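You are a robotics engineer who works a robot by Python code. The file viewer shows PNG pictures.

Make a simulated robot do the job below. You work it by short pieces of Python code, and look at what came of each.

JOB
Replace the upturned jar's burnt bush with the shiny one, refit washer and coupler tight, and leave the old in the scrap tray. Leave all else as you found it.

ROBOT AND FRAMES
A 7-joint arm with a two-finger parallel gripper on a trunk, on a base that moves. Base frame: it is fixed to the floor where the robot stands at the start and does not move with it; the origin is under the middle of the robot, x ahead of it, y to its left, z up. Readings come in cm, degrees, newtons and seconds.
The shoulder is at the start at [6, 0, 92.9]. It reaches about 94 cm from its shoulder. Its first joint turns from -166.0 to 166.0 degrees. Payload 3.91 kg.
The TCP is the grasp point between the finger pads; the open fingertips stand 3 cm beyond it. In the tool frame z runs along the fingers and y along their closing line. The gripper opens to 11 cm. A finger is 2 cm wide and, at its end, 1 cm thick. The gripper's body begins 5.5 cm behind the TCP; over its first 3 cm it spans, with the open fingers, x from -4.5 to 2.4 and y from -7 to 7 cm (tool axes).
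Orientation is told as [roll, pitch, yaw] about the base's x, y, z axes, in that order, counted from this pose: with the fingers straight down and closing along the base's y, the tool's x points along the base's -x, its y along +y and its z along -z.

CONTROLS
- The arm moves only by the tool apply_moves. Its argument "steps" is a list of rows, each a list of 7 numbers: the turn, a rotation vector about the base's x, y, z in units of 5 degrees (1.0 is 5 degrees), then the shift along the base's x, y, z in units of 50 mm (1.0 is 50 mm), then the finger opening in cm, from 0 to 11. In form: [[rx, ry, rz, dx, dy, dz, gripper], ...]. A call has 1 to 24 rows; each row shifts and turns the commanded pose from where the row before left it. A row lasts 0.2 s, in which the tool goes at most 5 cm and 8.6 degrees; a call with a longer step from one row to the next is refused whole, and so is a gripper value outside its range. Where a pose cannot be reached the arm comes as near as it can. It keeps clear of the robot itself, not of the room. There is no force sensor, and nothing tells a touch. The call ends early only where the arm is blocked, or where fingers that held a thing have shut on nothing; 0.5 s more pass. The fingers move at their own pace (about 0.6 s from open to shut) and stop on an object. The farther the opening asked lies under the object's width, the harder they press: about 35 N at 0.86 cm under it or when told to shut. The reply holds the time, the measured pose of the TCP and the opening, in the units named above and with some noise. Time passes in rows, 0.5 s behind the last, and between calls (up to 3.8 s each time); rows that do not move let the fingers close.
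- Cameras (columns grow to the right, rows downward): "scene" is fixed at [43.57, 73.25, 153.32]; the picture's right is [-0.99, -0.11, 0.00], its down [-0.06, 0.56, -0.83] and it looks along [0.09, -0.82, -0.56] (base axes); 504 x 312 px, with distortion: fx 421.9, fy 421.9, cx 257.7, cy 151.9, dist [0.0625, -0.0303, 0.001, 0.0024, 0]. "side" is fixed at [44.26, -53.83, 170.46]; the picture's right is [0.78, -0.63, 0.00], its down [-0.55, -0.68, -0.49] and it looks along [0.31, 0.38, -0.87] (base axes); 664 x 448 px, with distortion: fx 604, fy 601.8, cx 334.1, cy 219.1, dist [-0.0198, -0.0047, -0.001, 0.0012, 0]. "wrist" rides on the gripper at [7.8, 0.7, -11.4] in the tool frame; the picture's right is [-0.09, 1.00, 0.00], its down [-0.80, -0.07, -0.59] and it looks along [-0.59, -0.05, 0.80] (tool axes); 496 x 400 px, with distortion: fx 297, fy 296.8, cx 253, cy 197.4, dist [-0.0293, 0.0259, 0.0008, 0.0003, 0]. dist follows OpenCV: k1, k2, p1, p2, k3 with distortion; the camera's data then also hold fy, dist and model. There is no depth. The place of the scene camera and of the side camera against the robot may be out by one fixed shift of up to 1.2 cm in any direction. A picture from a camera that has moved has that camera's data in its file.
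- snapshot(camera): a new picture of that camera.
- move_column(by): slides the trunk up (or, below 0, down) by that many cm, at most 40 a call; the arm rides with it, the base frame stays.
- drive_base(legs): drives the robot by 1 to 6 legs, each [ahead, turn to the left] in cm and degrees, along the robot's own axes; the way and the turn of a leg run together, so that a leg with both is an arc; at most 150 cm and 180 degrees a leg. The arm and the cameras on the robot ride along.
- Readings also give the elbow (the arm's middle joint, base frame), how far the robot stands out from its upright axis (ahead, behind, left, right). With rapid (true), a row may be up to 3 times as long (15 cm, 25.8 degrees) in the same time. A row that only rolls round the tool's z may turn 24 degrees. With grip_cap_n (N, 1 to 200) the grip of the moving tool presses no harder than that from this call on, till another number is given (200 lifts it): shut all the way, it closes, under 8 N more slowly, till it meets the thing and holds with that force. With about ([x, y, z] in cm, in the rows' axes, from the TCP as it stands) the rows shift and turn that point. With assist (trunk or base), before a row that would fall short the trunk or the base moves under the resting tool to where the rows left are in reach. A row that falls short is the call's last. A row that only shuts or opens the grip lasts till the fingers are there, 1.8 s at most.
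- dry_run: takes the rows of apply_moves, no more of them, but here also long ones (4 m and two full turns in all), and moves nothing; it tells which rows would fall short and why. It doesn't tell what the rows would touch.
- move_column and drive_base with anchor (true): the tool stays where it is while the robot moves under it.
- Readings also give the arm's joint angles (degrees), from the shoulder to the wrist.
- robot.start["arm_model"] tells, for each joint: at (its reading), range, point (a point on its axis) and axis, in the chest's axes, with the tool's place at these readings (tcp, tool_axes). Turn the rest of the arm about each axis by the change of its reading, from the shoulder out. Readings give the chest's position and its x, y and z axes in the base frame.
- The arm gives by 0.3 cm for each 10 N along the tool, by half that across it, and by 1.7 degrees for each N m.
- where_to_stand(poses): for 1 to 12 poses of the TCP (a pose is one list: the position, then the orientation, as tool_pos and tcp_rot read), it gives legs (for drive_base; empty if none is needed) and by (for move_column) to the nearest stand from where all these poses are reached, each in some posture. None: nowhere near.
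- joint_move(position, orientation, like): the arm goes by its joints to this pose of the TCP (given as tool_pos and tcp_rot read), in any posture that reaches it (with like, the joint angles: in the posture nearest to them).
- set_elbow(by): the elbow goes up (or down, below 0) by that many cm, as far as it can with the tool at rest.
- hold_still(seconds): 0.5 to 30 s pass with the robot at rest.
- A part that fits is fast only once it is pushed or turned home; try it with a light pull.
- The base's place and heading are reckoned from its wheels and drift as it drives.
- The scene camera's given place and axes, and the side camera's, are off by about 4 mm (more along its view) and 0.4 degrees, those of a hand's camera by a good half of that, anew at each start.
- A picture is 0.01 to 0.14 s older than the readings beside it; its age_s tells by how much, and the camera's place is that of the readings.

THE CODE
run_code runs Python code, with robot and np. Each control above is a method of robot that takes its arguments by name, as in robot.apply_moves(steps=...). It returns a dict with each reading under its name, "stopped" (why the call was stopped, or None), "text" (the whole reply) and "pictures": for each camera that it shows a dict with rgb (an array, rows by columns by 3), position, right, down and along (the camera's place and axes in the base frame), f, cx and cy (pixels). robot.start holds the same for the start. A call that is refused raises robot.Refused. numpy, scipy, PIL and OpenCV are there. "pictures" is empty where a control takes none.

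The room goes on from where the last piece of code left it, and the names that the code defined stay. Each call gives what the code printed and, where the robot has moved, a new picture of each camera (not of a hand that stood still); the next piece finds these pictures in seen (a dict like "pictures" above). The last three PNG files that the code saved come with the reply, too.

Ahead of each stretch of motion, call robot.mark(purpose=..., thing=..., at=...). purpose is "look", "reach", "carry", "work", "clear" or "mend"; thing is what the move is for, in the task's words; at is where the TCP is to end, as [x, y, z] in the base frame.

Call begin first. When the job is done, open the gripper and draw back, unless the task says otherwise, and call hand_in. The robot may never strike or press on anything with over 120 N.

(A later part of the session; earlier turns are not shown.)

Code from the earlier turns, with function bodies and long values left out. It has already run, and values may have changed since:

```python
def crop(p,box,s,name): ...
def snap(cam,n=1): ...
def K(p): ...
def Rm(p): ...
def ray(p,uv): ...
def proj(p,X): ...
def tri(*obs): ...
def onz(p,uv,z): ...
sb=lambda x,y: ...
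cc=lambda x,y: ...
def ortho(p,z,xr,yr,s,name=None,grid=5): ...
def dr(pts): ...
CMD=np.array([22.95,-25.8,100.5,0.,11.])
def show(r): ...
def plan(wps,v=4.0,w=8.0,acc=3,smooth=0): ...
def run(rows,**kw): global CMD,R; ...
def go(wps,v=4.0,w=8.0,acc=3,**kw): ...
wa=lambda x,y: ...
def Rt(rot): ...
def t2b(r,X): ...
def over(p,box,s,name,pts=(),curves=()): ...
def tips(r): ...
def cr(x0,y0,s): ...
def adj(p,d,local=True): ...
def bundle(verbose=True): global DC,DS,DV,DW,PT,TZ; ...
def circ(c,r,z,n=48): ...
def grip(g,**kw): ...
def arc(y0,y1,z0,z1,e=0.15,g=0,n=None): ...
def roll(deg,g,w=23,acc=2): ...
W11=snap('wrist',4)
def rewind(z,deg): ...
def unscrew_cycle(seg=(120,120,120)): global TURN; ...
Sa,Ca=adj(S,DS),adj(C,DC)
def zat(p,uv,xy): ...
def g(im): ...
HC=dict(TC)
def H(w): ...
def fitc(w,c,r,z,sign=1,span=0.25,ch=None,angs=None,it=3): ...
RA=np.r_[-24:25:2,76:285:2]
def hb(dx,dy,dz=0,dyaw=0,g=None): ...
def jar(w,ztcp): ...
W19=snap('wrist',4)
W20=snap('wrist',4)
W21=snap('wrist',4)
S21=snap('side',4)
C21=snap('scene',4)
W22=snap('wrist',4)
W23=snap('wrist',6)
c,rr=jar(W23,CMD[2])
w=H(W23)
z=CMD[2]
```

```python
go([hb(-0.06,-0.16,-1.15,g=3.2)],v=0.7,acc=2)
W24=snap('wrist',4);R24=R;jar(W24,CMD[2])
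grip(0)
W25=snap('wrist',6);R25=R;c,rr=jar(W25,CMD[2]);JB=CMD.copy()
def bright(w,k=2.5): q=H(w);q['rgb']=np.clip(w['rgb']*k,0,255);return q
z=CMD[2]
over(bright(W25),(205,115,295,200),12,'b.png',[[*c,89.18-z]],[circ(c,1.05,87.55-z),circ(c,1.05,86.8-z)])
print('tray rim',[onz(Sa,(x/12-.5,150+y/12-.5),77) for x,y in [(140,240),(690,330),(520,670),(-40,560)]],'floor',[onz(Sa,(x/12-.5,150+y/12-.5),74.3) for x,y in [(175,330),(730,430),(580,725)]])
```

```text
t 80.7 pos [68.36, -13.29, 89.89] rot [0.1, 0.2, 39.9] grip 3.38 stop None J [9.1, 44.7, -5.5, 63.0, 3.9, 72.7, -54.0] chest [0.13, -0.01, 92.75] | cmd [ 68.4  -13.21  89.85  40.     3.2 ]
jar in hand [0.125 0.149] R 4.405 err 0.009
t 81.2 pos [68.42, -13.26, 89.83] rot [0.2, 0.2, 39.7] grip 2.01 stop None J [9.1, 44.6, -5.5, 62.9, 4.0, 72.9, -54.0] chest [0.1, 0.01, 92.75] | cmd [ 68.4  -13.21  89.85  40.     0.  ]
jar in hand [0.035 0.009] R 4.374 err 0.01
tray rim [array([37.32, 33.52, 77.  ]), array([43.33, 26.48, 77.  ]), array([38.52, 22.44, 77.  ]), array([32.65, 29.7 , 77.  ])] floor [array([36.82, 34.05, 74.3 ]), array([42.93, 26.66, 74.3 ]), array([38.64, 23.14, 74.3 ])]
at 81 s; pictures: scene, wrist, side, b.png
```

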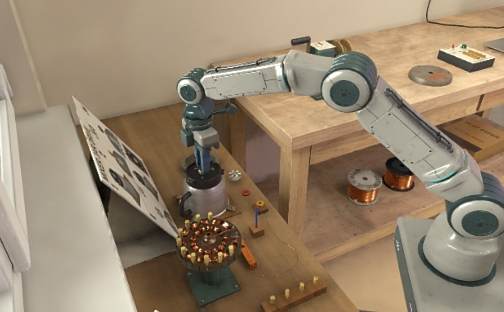

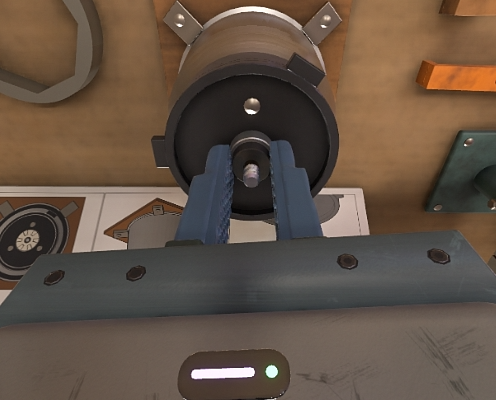

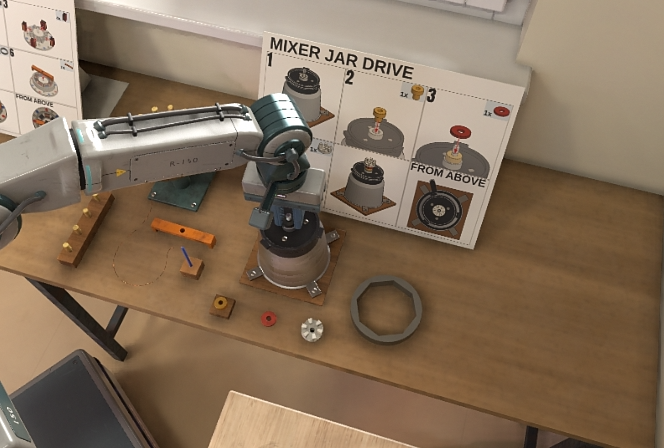

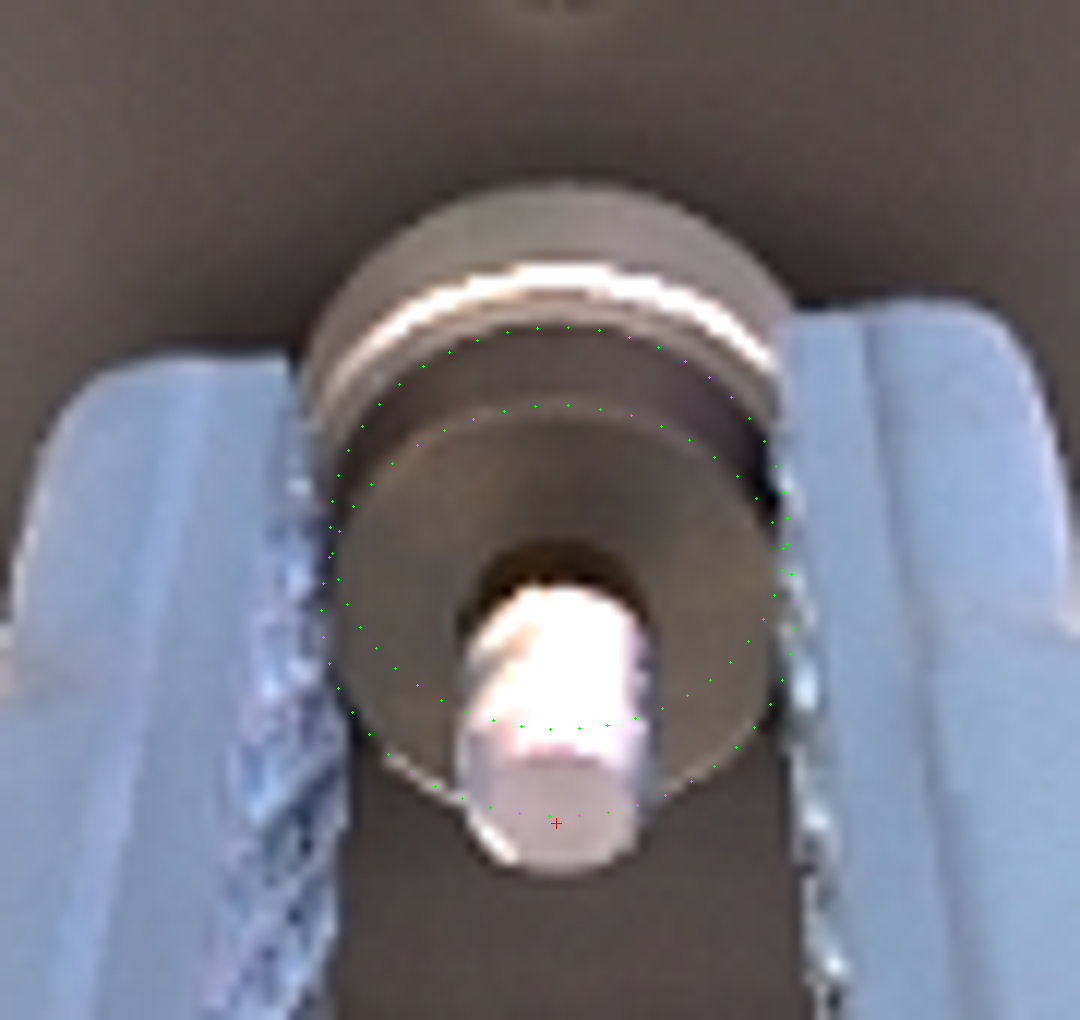

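```python
robot.mark(purpose='work',thing='burnt bush',at=[68.38,-13.09,94.2])
go([[68.38,-13.09,90.2,40,0],[68.38,-13.09,91.4,40,0]],v=0.3,acc=2)
W26=snap('wrist',4);R26=R;c,rr=jar(W26,R['tool_pos'][2]);z=R['tool_pos'][2]
over(bright(W26),(205,105,295,190),12,'b.png',[[*c,89.15-z]],[circ(c,1.05,87.55-z),circ(c,1.05,86.8-z)])
```

```text
t 82.9 pos [68.44, -13.07, 91.42] rot [0.1, 0.2, 39.7] grip 2.01 stop None J [9.1, 44.0, -5.5, 61.7, 3.8, 74.7, -53.8] chest [0.12, 0.0, 92.75] | cmd [ 68.38 -13.09  91.4   40.     0.  ]
jar in hand [ 0.091 -0.004] R 4.404 err 0.011
at 83 s; pictures: scene, wrist, side, b.png
```

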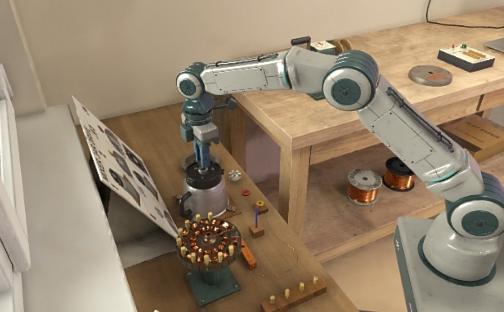

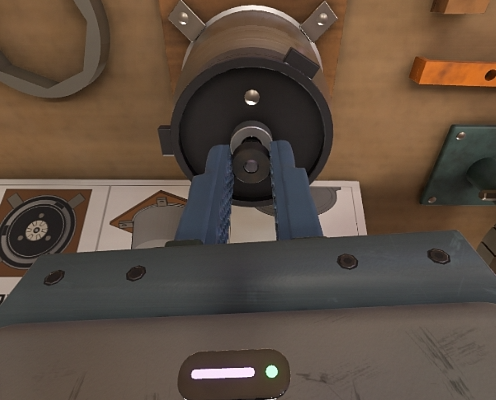

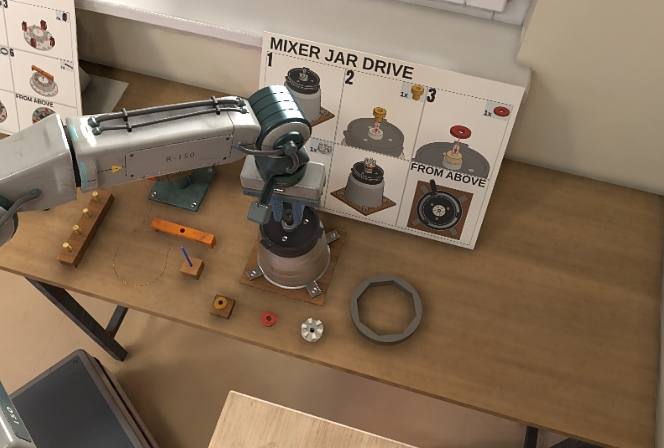

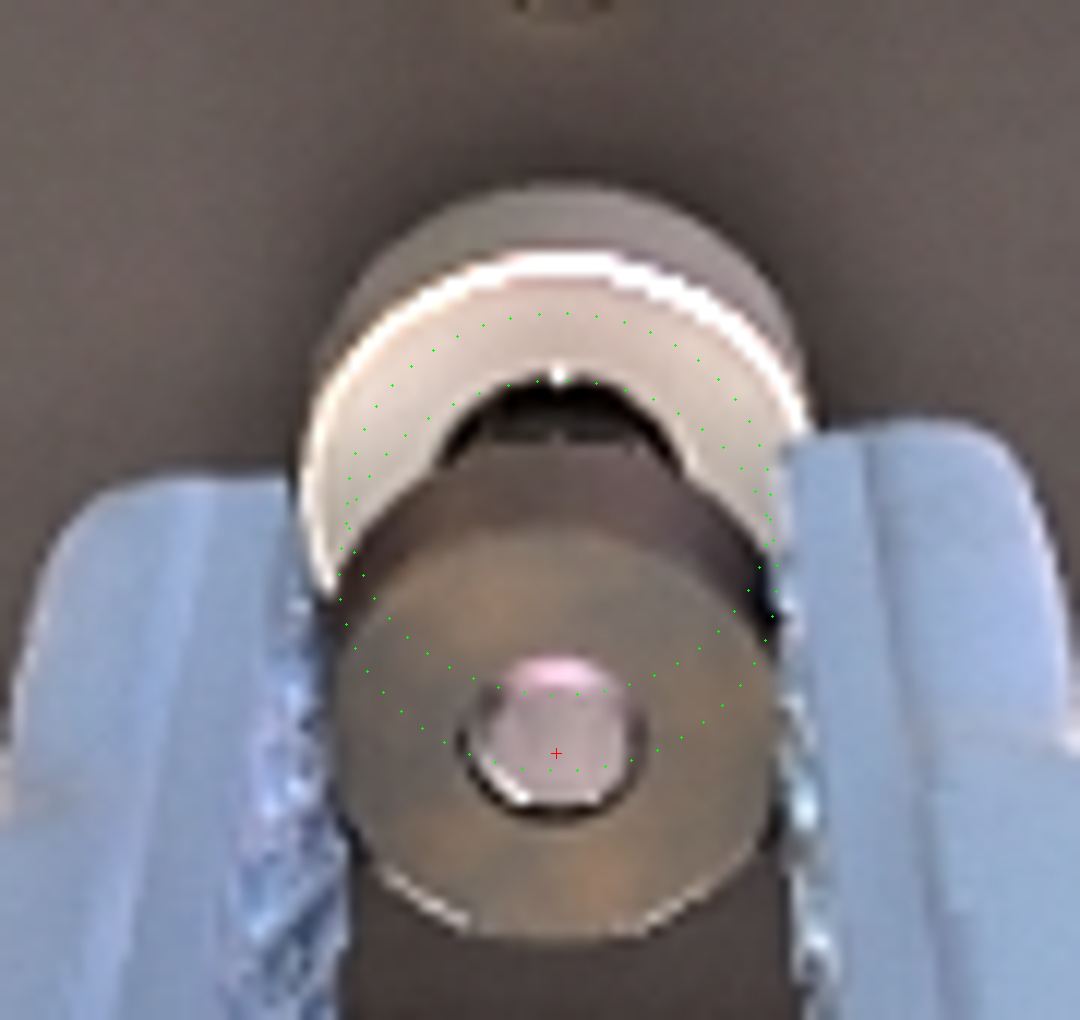

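```python
go([[68.38,-13.09,94.2,40,0]],v=0.8,acc=2)
W27=snap('wrist',4);R27=R;c,rr=jar(W27,R['tool_pos'][2]);z=R['tool_pos'][2]
over(bright(W27),(205,95,295,185),12,'a.png',[[*c,89.15-z]],[circ(c,1.3,86.8-z)])
C27=snap('scene',6);q=dict(C27);q['rgb']=np.clip(q['rgb']*2,0,255);crop(q,(178,135,230,195),18,'b.png')
robot.mark(purpose='carry',thing='burnt bush',at=[38,28,79])
rows=plan([[68.38,-13.09,96.5,40,0],[56,-4,97,38,0],[46,10,95,36,0],[38.5,25,90,34,0],[37.8,27.8,85,34,0]],v=[1.5,4.2,4.2,4.2,3])
t=robot.dry_run(steps=rows)['text'];print(t,len(rows))
if t.startswith('every'):
    run(rows)
    W28=snap('wrist',4);R28=R;crop(W28,(130,30,370,230),5,'c.png')
```

```text
t 84.3 pos [68.3, -13.25, 94.08] rot [0.1, 0.2, 39.7] grip 2.01 stop None J [9.2, 43.3, -5.4, 58.6, 3.7, 78.4, -53.7] chest [0.12, 0.0, 92.75] | cmd [ 68.38 -13.09  94.2   40.     0.  ]
jar in hand [0.105 0.025] R 4.385 err 0.01
every row is in reach 18
t 88.2 pos [37.6, 27.88, 84.88] rot [-0.1, -0.2, 33.8] grip 2.01 stop None J [-33.9, 17.7, 8.5, 118.4, -3.9, 44.2, 11.0] chest [0.08, 0.07, 92.94] | cmd [37.8 27.8 85.  34.   0. ]
at 88 s; pictures: scene, wrist, side, a.png, b.png, c.png
```

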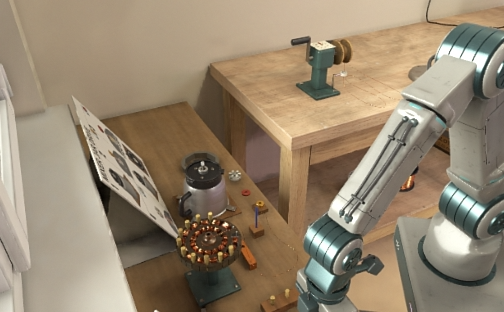

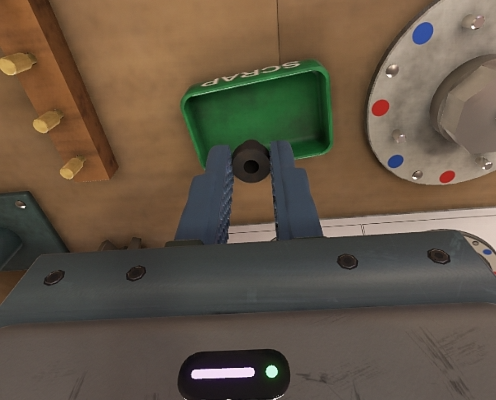

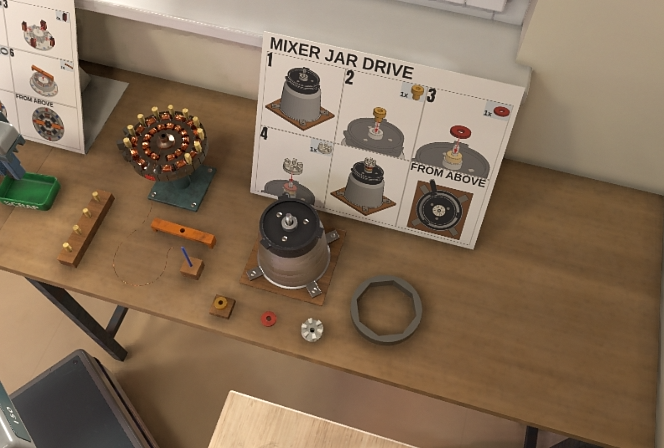

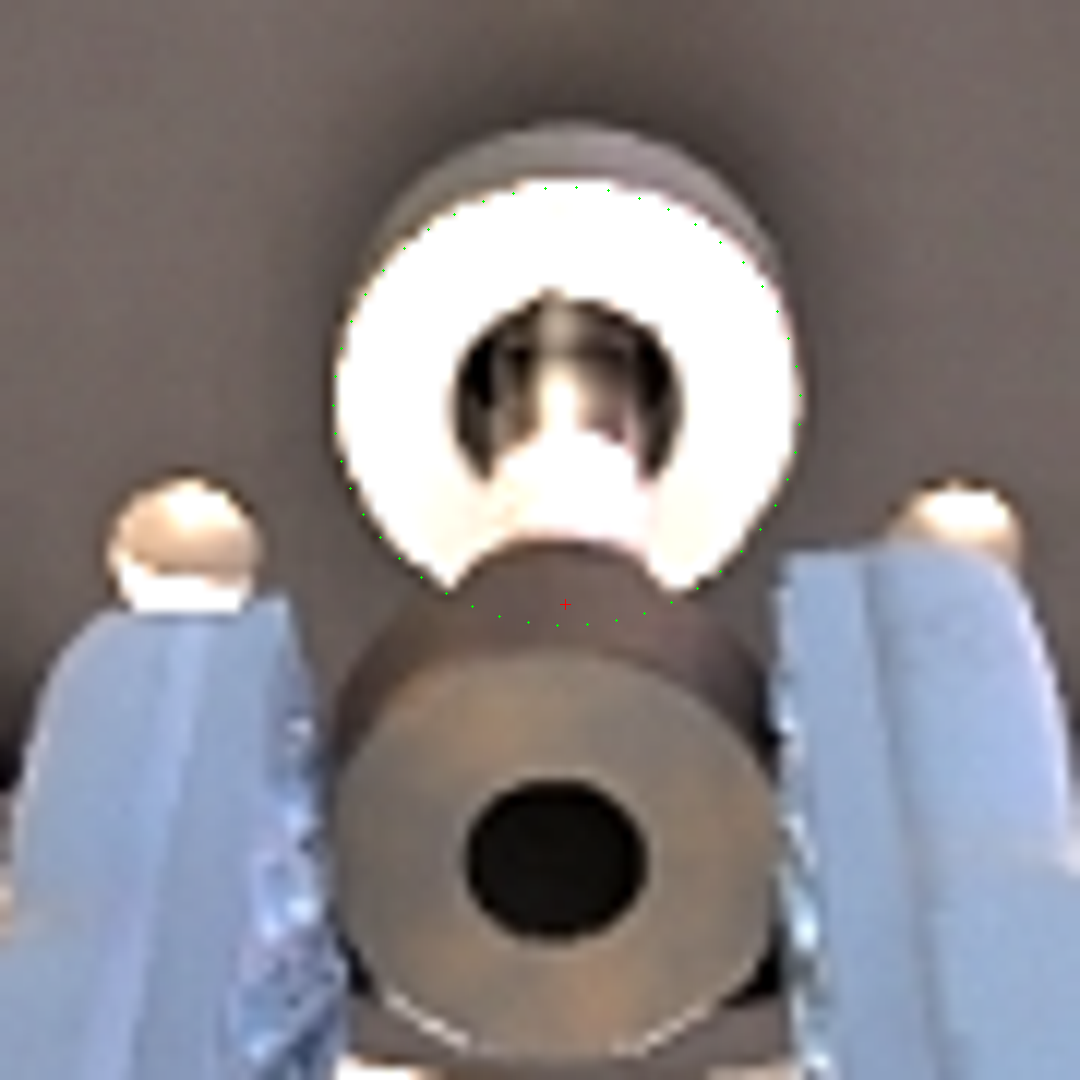

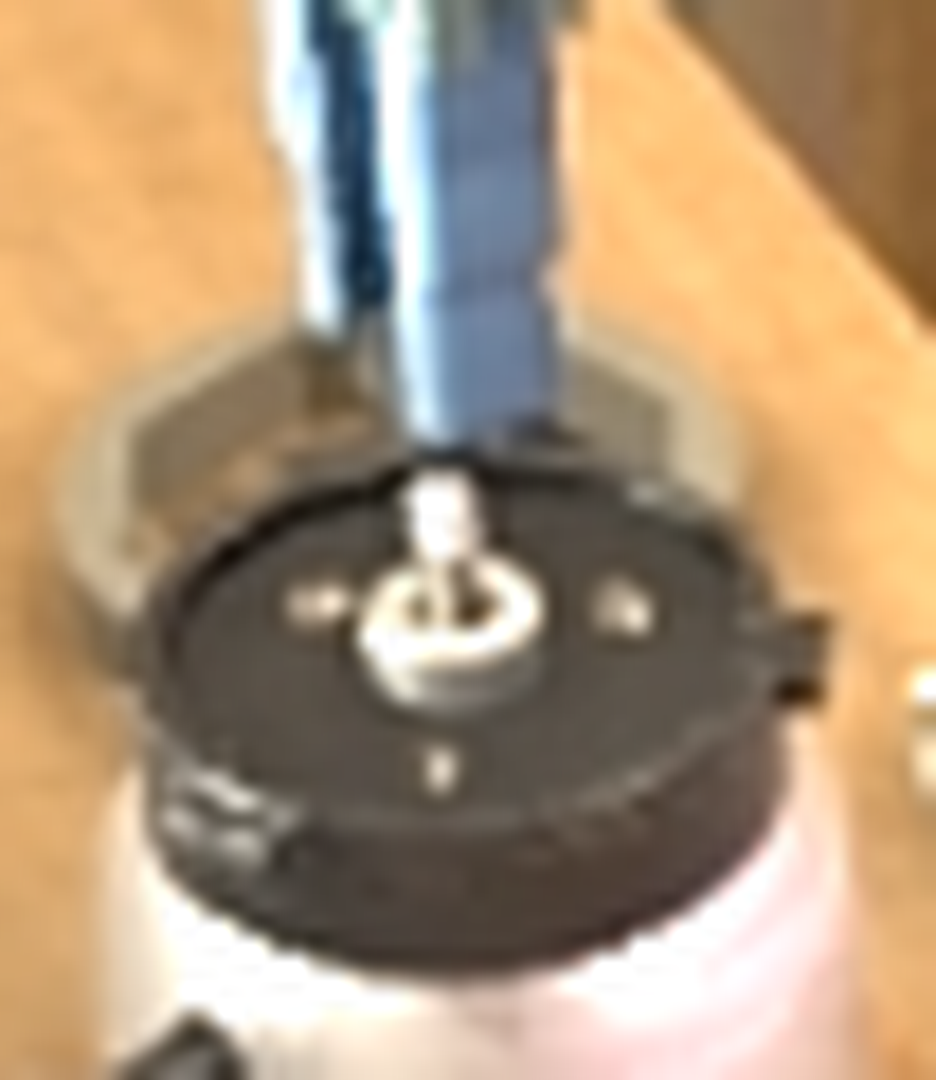

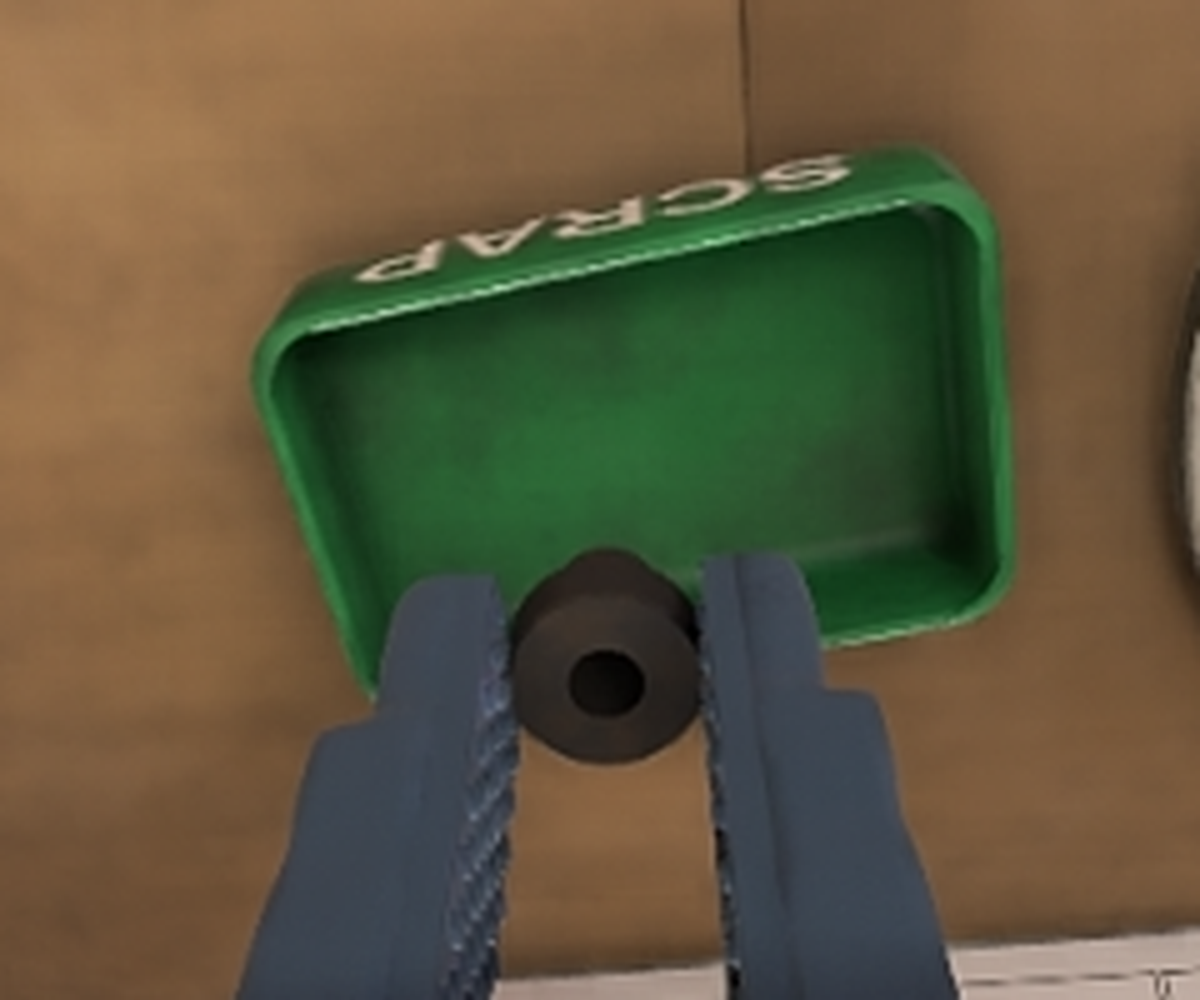

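```python
c12=cr(205,95,12);zb=zat(HC,c12(562,541),(0.04-0.6,0));print('bush bottom in hand',zb)
c5=cr(130,30,5);tr=np.array([onz(HC,c5(*uv),76.8-84.95) for uv in((255,345),(985,185),(1015,620),(385,730))]);print(tr,tr.mean(0))
m=tr.mean(0);zt_=74.35-zb
go([hb(m[0],m[1],80-CMD[2]),hb(m[0],m[1],zt_-CMD[2])],v=[2.2,0.6])
W29=snap('wrist',2);R29=R
robot.mark(purpose='clear',thing='burnt bush',at=[float(x) for x in CMD[:3]])
grip(3.4)
W30=snap('wrist',2);R30=R
crop(W29,(130,50,370,250),4,'a.png');crop(W30,(130,50,370,250),4,'b.png')
# where the shiny bush stands, from the picture taken at the washer
cb=cr(360,95,10)
def h2b(X,pos,yaw):
    a=np.radians(yaw);X=np.array(X);return np.array(pos)+[X[0]*np.cos(a)-X[1]*np.sin(a),X[0]*np.sin(a)+X[1]*np.cos(a),X[2]]
for z in(76.2,76.4,76.6):
    X=onz(HC,cb(690,707),z-77.04);print(z,h2b(X,[58.15,-19.67,77.04],34.1).round(2),fitc(W22,X[:2],0.42,z-77.04,1,0.15)[1])
```

```text
bush bottom in hand -4.28
[[-2.08 -4.49 -8.15]
 [-3.24  4.97 -8.15]
 [ 2.91  5.76 -8.15]
 [ 3.99 -3.85 -8.15]] [ 0.395   0.5975 -8.15  ]
t 89.8 pos [37.84, 28.48, 78.75] rot [0.0, -0.2, 33.8] grip 2.01 stop None J [-35.4, 25.2, 7.7, 120.0, -5.8, 35.0, 13.2] chest [0.06, 0.06, 92.95] | cmd [37.79 28.52 78.63 34.    0.  ]
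t 90.4 pos [37.69, 28.51, 78.46] rot [0.0, -0.3, 33.8] grip 3.38 stop None J [-35.4, 25.4, 7.7, 120.1, -5.8, 34.6, 13.2] chest [0.08, 0.05, 92.93] | cmd [37.79 28.52 78.63 34.    3.4 ]
76.2 [ 53.26 -12.69  76.2 ] 0.4214769260117206
76.4 [ 53.22 -12.87  76.4 ] 0.414570334132089
76.6 [ 53.18 -13.05  76.6 ] 0.4076638134783569
at 90 s; pictures: scene, wrist, side, a.png, b.png
```

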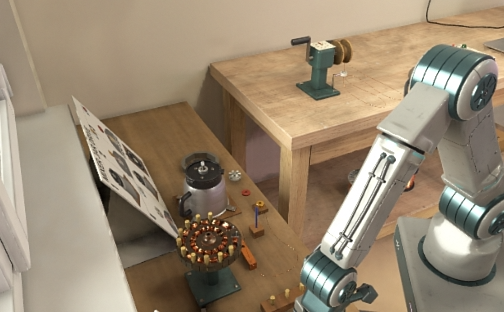

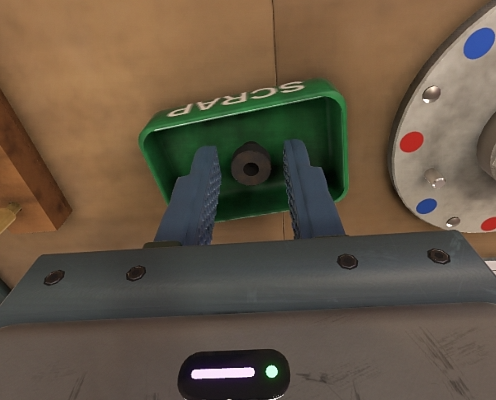

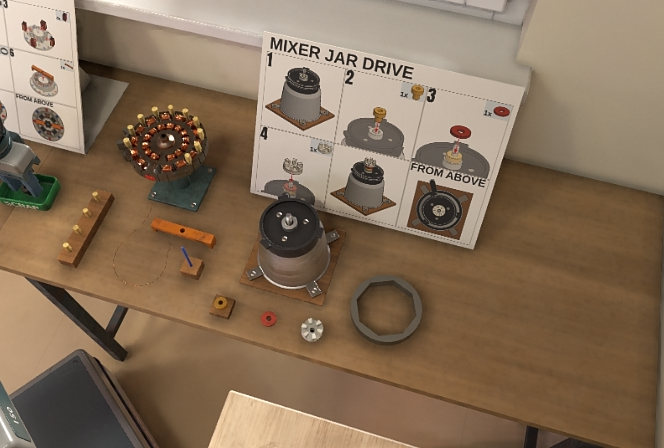

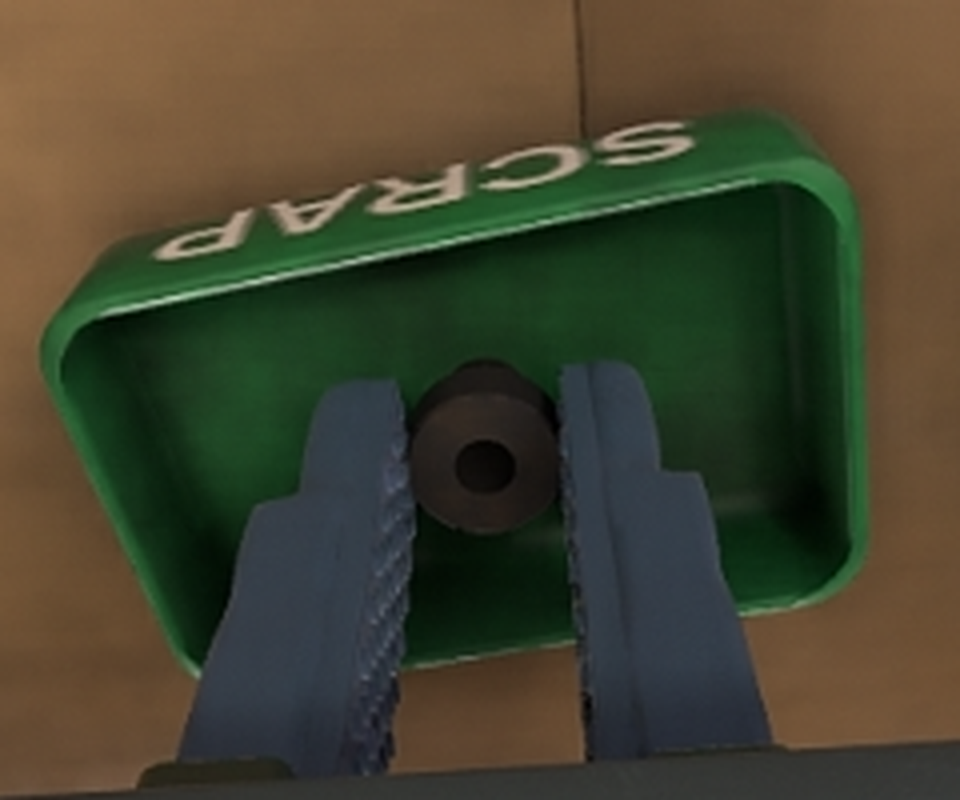

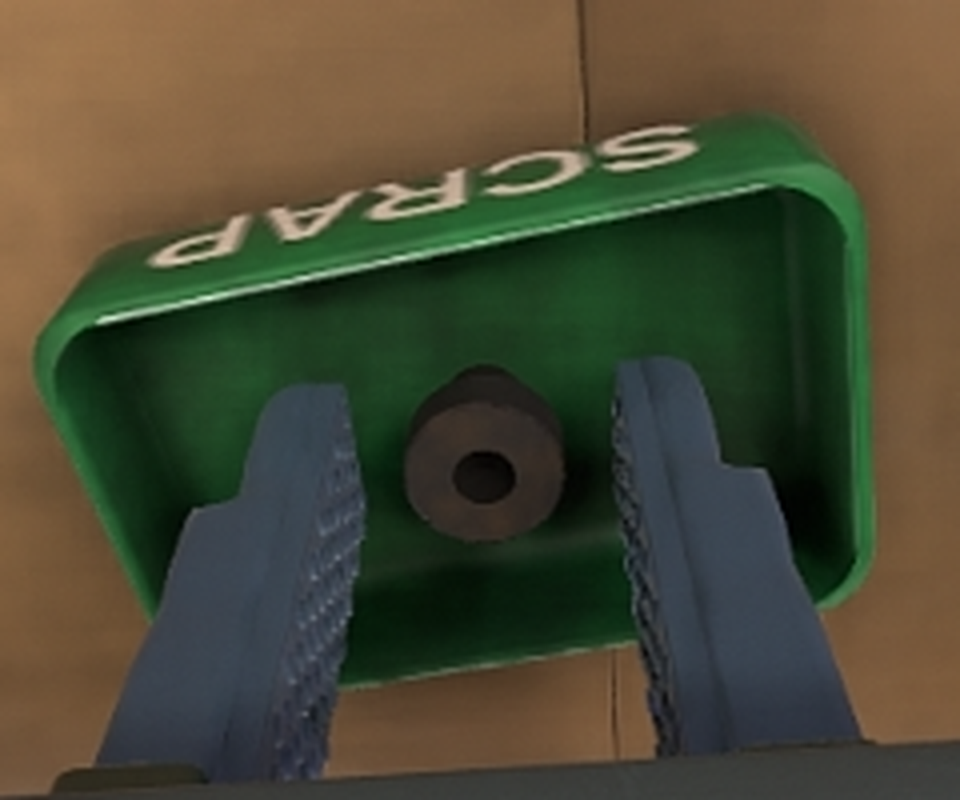

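```python
robot.mark(purpose='reach',thing='shiny bush',at=[53.22,-13.1,78.88])
go([hb(0,0,4),[38.5,25,87,36,3.4],[42,8,88,42,3.5],[48,-10,88,52,3.6],[53.22,-13.1,85.5,55,3.6],[53.22,-13.1,80.3,55,3.6]],v=[2,3.5,4.2,4.2,3,2])
W31=snap('wrist',4);R31=R
z=76.5-CMD[2]
c,r,e=fitc(W31,(0,0),0.42,z,1,0.3);print(c,r,e)
print('old bore',fitc(W28,(0,0),0.42,-2.3,1,0.2))
over(H(W31),(205,105,295,190),12,'a.png',[[0,0,z]],[circ(c,r,z),circ(c,1.05,z),circ(c,1.05,z-.75)])
crop(snap('scene',4),(178,125,298,245),9,'b.png')
```

```text
t 94.9 pos [53.2, -13.02, 80.2] rot [0.2, 0.1, 54.8] grip 3.69 stop None J [12.5, 30.4, -3.8, 106.9, 2.7, 43.0, -72.5] chest [0.08, 0.05, 92.94] | cmd [ 53.22 -13.1   80.3   55.     3.6 ]
[ 0.0106476 -0.0884107] 0.4108427862842166 0.003959706235427712
old bore (array([ 0.0518447 , -0.00556675]), np.float64(0.41007081247767985), 0.004305999729894205)
at 95 s; pictures: scene, wrist, side, a.png, b.png
```

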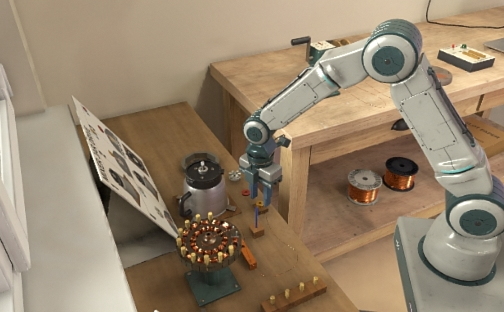

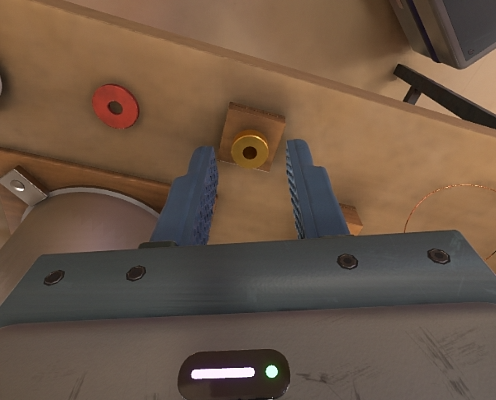

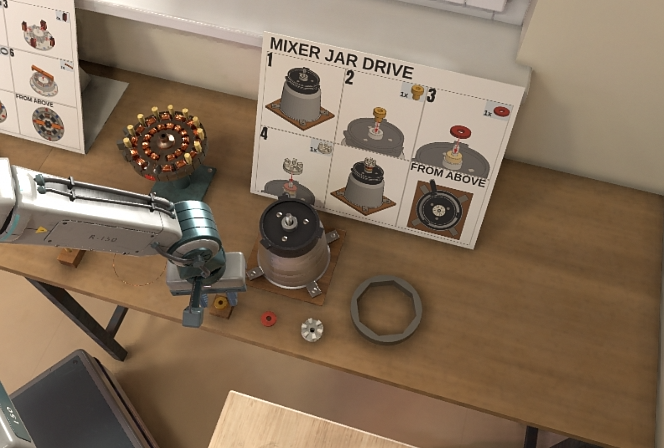

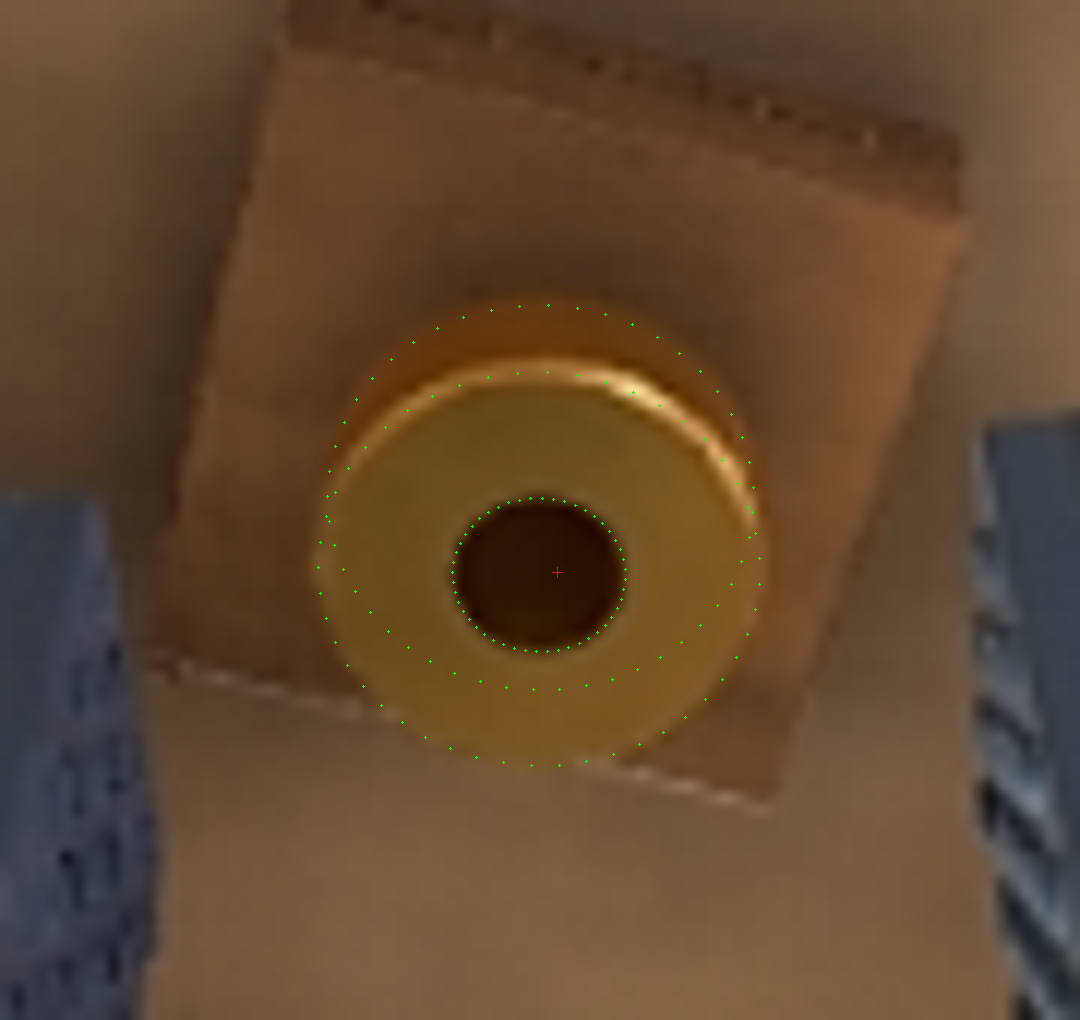

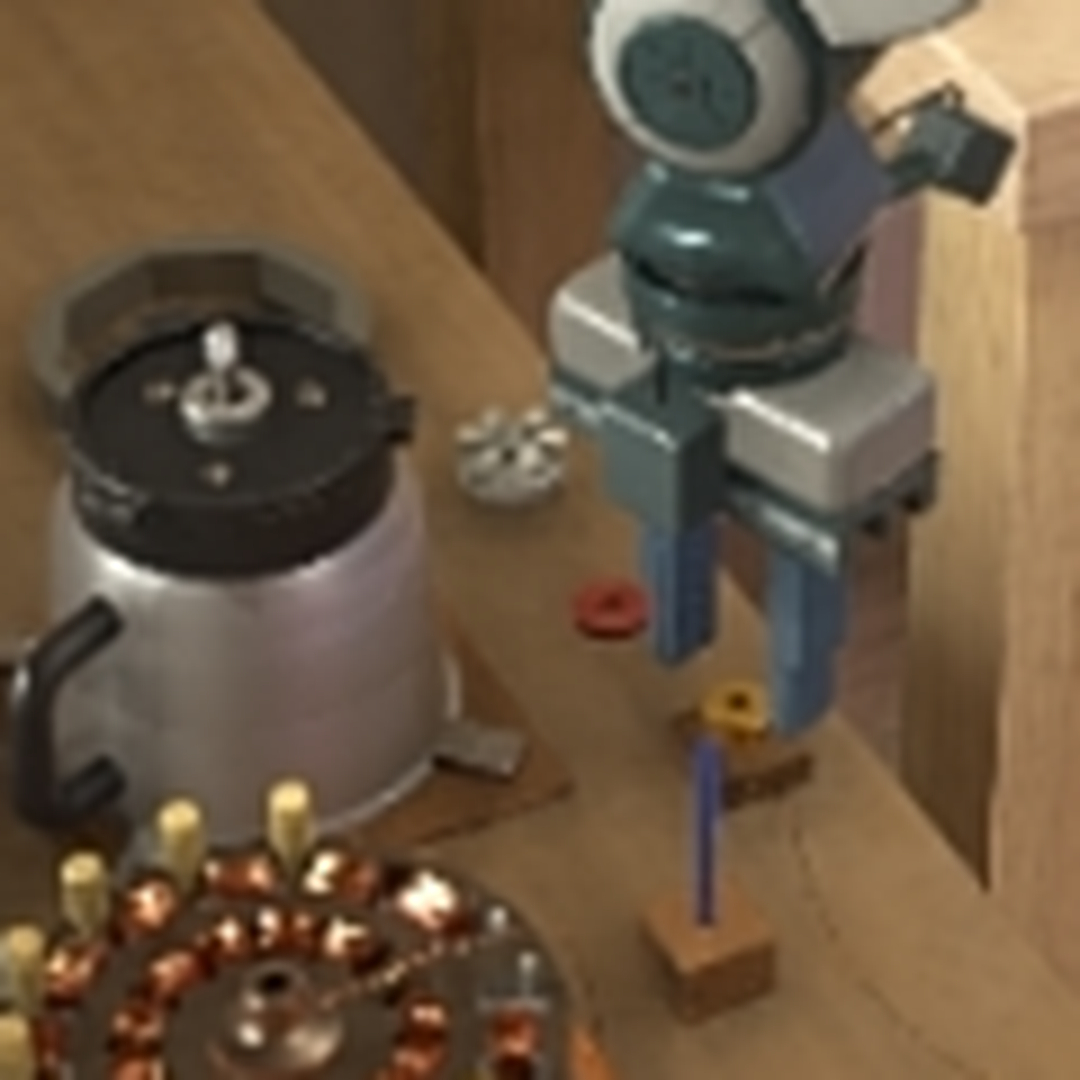

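```python
go([hb(0,-0.04,-1.44,g=3.2)],v=0.7,acc=2)
W32=snap('wrist',4);R32=R;print(fitc(W32,(0,0),0.42,-2.34,1,0.3))
grip(0)
W33=snap('wrist',6);R33=R;c,r,e=fitc(W33,(0,0),0.42,-2.34,1,0.3);print(c,r,e);z=-2.34
over(H(W33),(205,115,295,200),12,'a.png',[[0,0,z]],[circ(c,r,z),circ(c,1.05,z),circ(c,1.05,z-.8)])
```

```text
t 96.0 pos [53.22, -13.09, 78.83] rot [0.1, 0.2, 55.2] grip 3.37 stop None J [11.6, 31.9, -5.1, 107.1, 3.9, 41.2, -74.1] chest [0.08, 0.04, 92.97] | cmd [ 53.25 -13.12  78.86  55.     3.2 ]
(array([-0.0176419 , -0.01260218]), np.float64(0.4100243501364324), 0.003955559070040915)
t 96.6 pos [53.23, -13.08, 78.82] rot [0.0, 0.2, 55.2] grip 1.94 stop None J [11.6, 31.9, -5.1, 107.1, 3.9, 41.2, -74.0] chest [0.09, 0.05, 92.97] | cmd [ 53.25 -13.12  78.86  55.     0.  ]
[-0.00348247 -0.01264472] 0.41091778646472177 0.004622078790126161
at 97 s; pictures: scene, wrist, side, a.png
```

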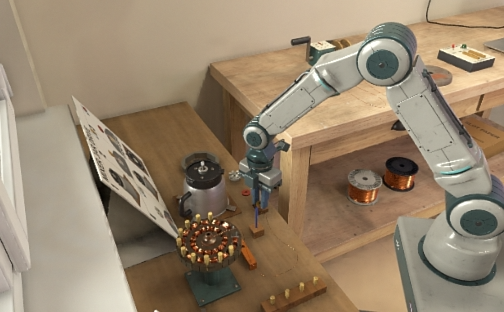

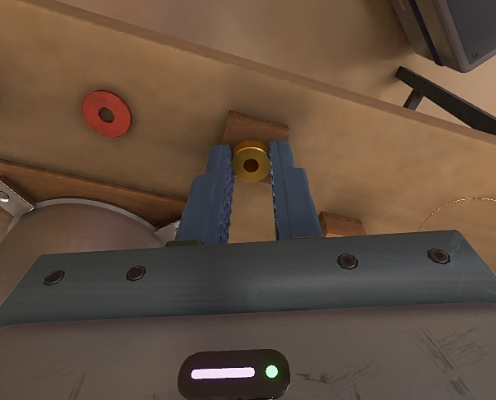

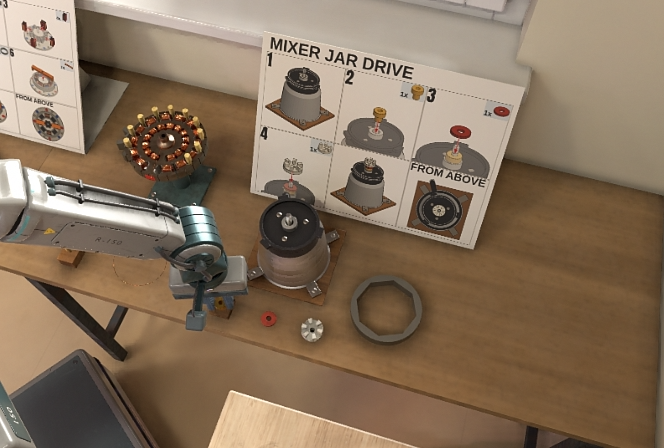

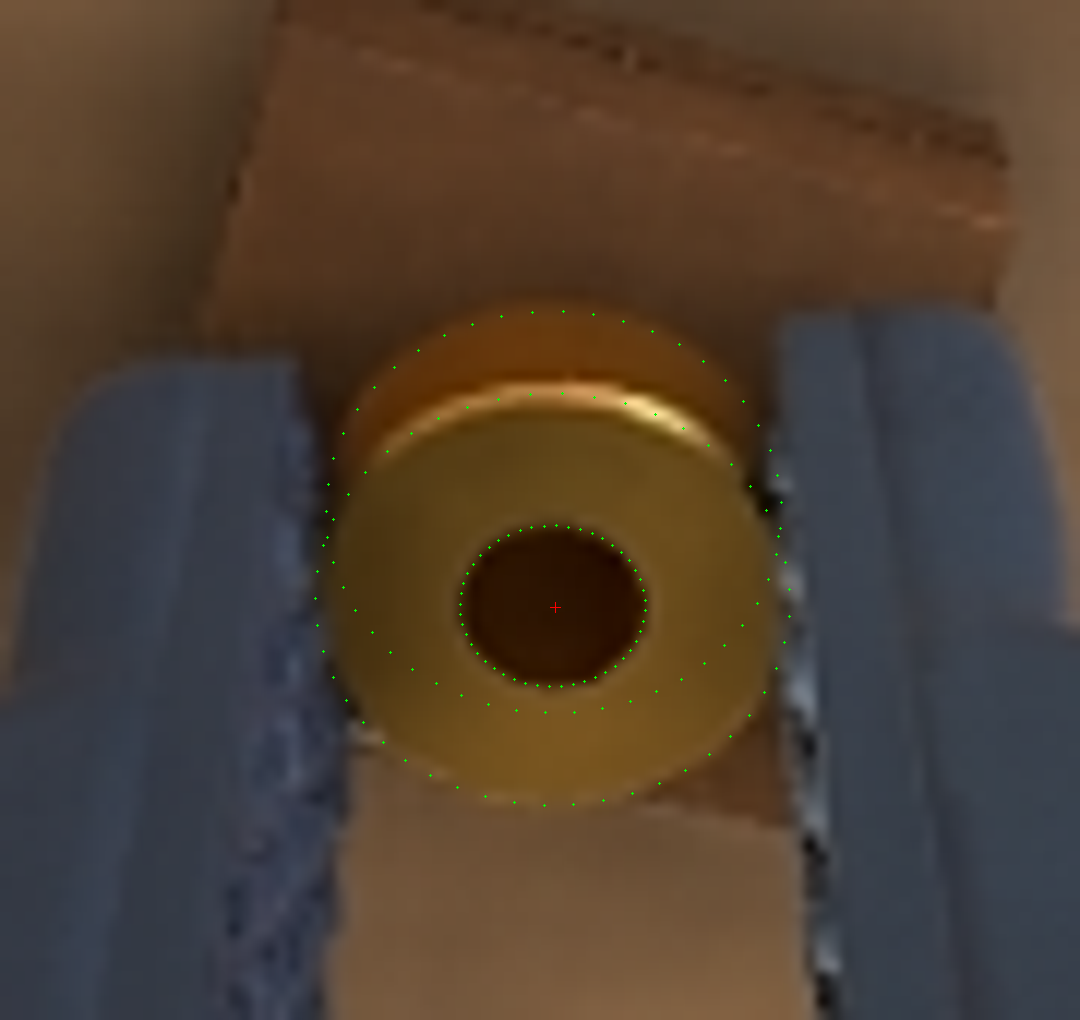

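```python
def jarn(w,z0,R0=4.375):
    c,rr,e=fitc(w,(0,0),4.39,86.3-z0,1,0.35,angs=RA)
    X=HC['position']+(np.array([*c,86.3-z0])-HC['position'])*R0/rr
    print('jar in hand',X[:2].round(3),'true z',round(86.3-X[2],2),'err',round(e,3));return X[:2],86.3-X[2]
for w,z in((W20,90.2),(W25,89.85),(W26,91.4),(W27,94.2),(W11,91.6)): jarn(w,z)
robot.mark(purpose='carry',thing='shiny bush',at=[68.4,-13.1,89.9])
go([hb(0,0,2),[53.25,-13.12,90,55,0],[57,-13.1,95.5,48,0],[68.4,-13.1,96.3,40,0],[68.4,-13.1,93.9,40,0]],v=[0.7,3.5,3.5,3,0.9])
W34=snap('wrist',6);R34=R;c,z=jarn(W34,CMD[2]);print(fitc(W34,(0,0),0.42,-2.34,1,0.3))
over(bright(W34,1.3),(205,95,295,185),12,'a.png',[[*c,89.15-z]],[circ(c,1.3,86.8-z),circ((0,0),0.6,-4.34)])
crop(snap('side',4),(255,175,330,250),14,'c.png')
```

```text
jar in hand [-0.019 -0.037] true z 90.23 err 0.009
jar in hand [0.036 0.009] true z 89.85 err 0.01
jar in hand [0.038 0.001] true z 91.31 err 0.01
jar in hand [0.086 0.027] true z 94.04 err 0.01
jar in hand [ 0.054 -0.013] true z 91.59 err 0.016
t 100.3 pos [68.51, -13.11, 93.92] rot [0.0, 0.1, 39.9] grip 1.94 stop None J [8.4, 43.4, -6.7, 58.8, 4.5, 78.1, -54.1] chest [0.09, 0.05, 92.97] | cmd [ 68.4 -13.1  93.9  40.    0. ]
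jar in hand [-0.067  0.004] true z 93.95 err 0.009
(array([-0.00287295, -0.01485773]), np.float64(0.41110661458465764), 0.004162782677535032)
at 100 s; pictures: scene, wrist, side, a.png, c.png
```

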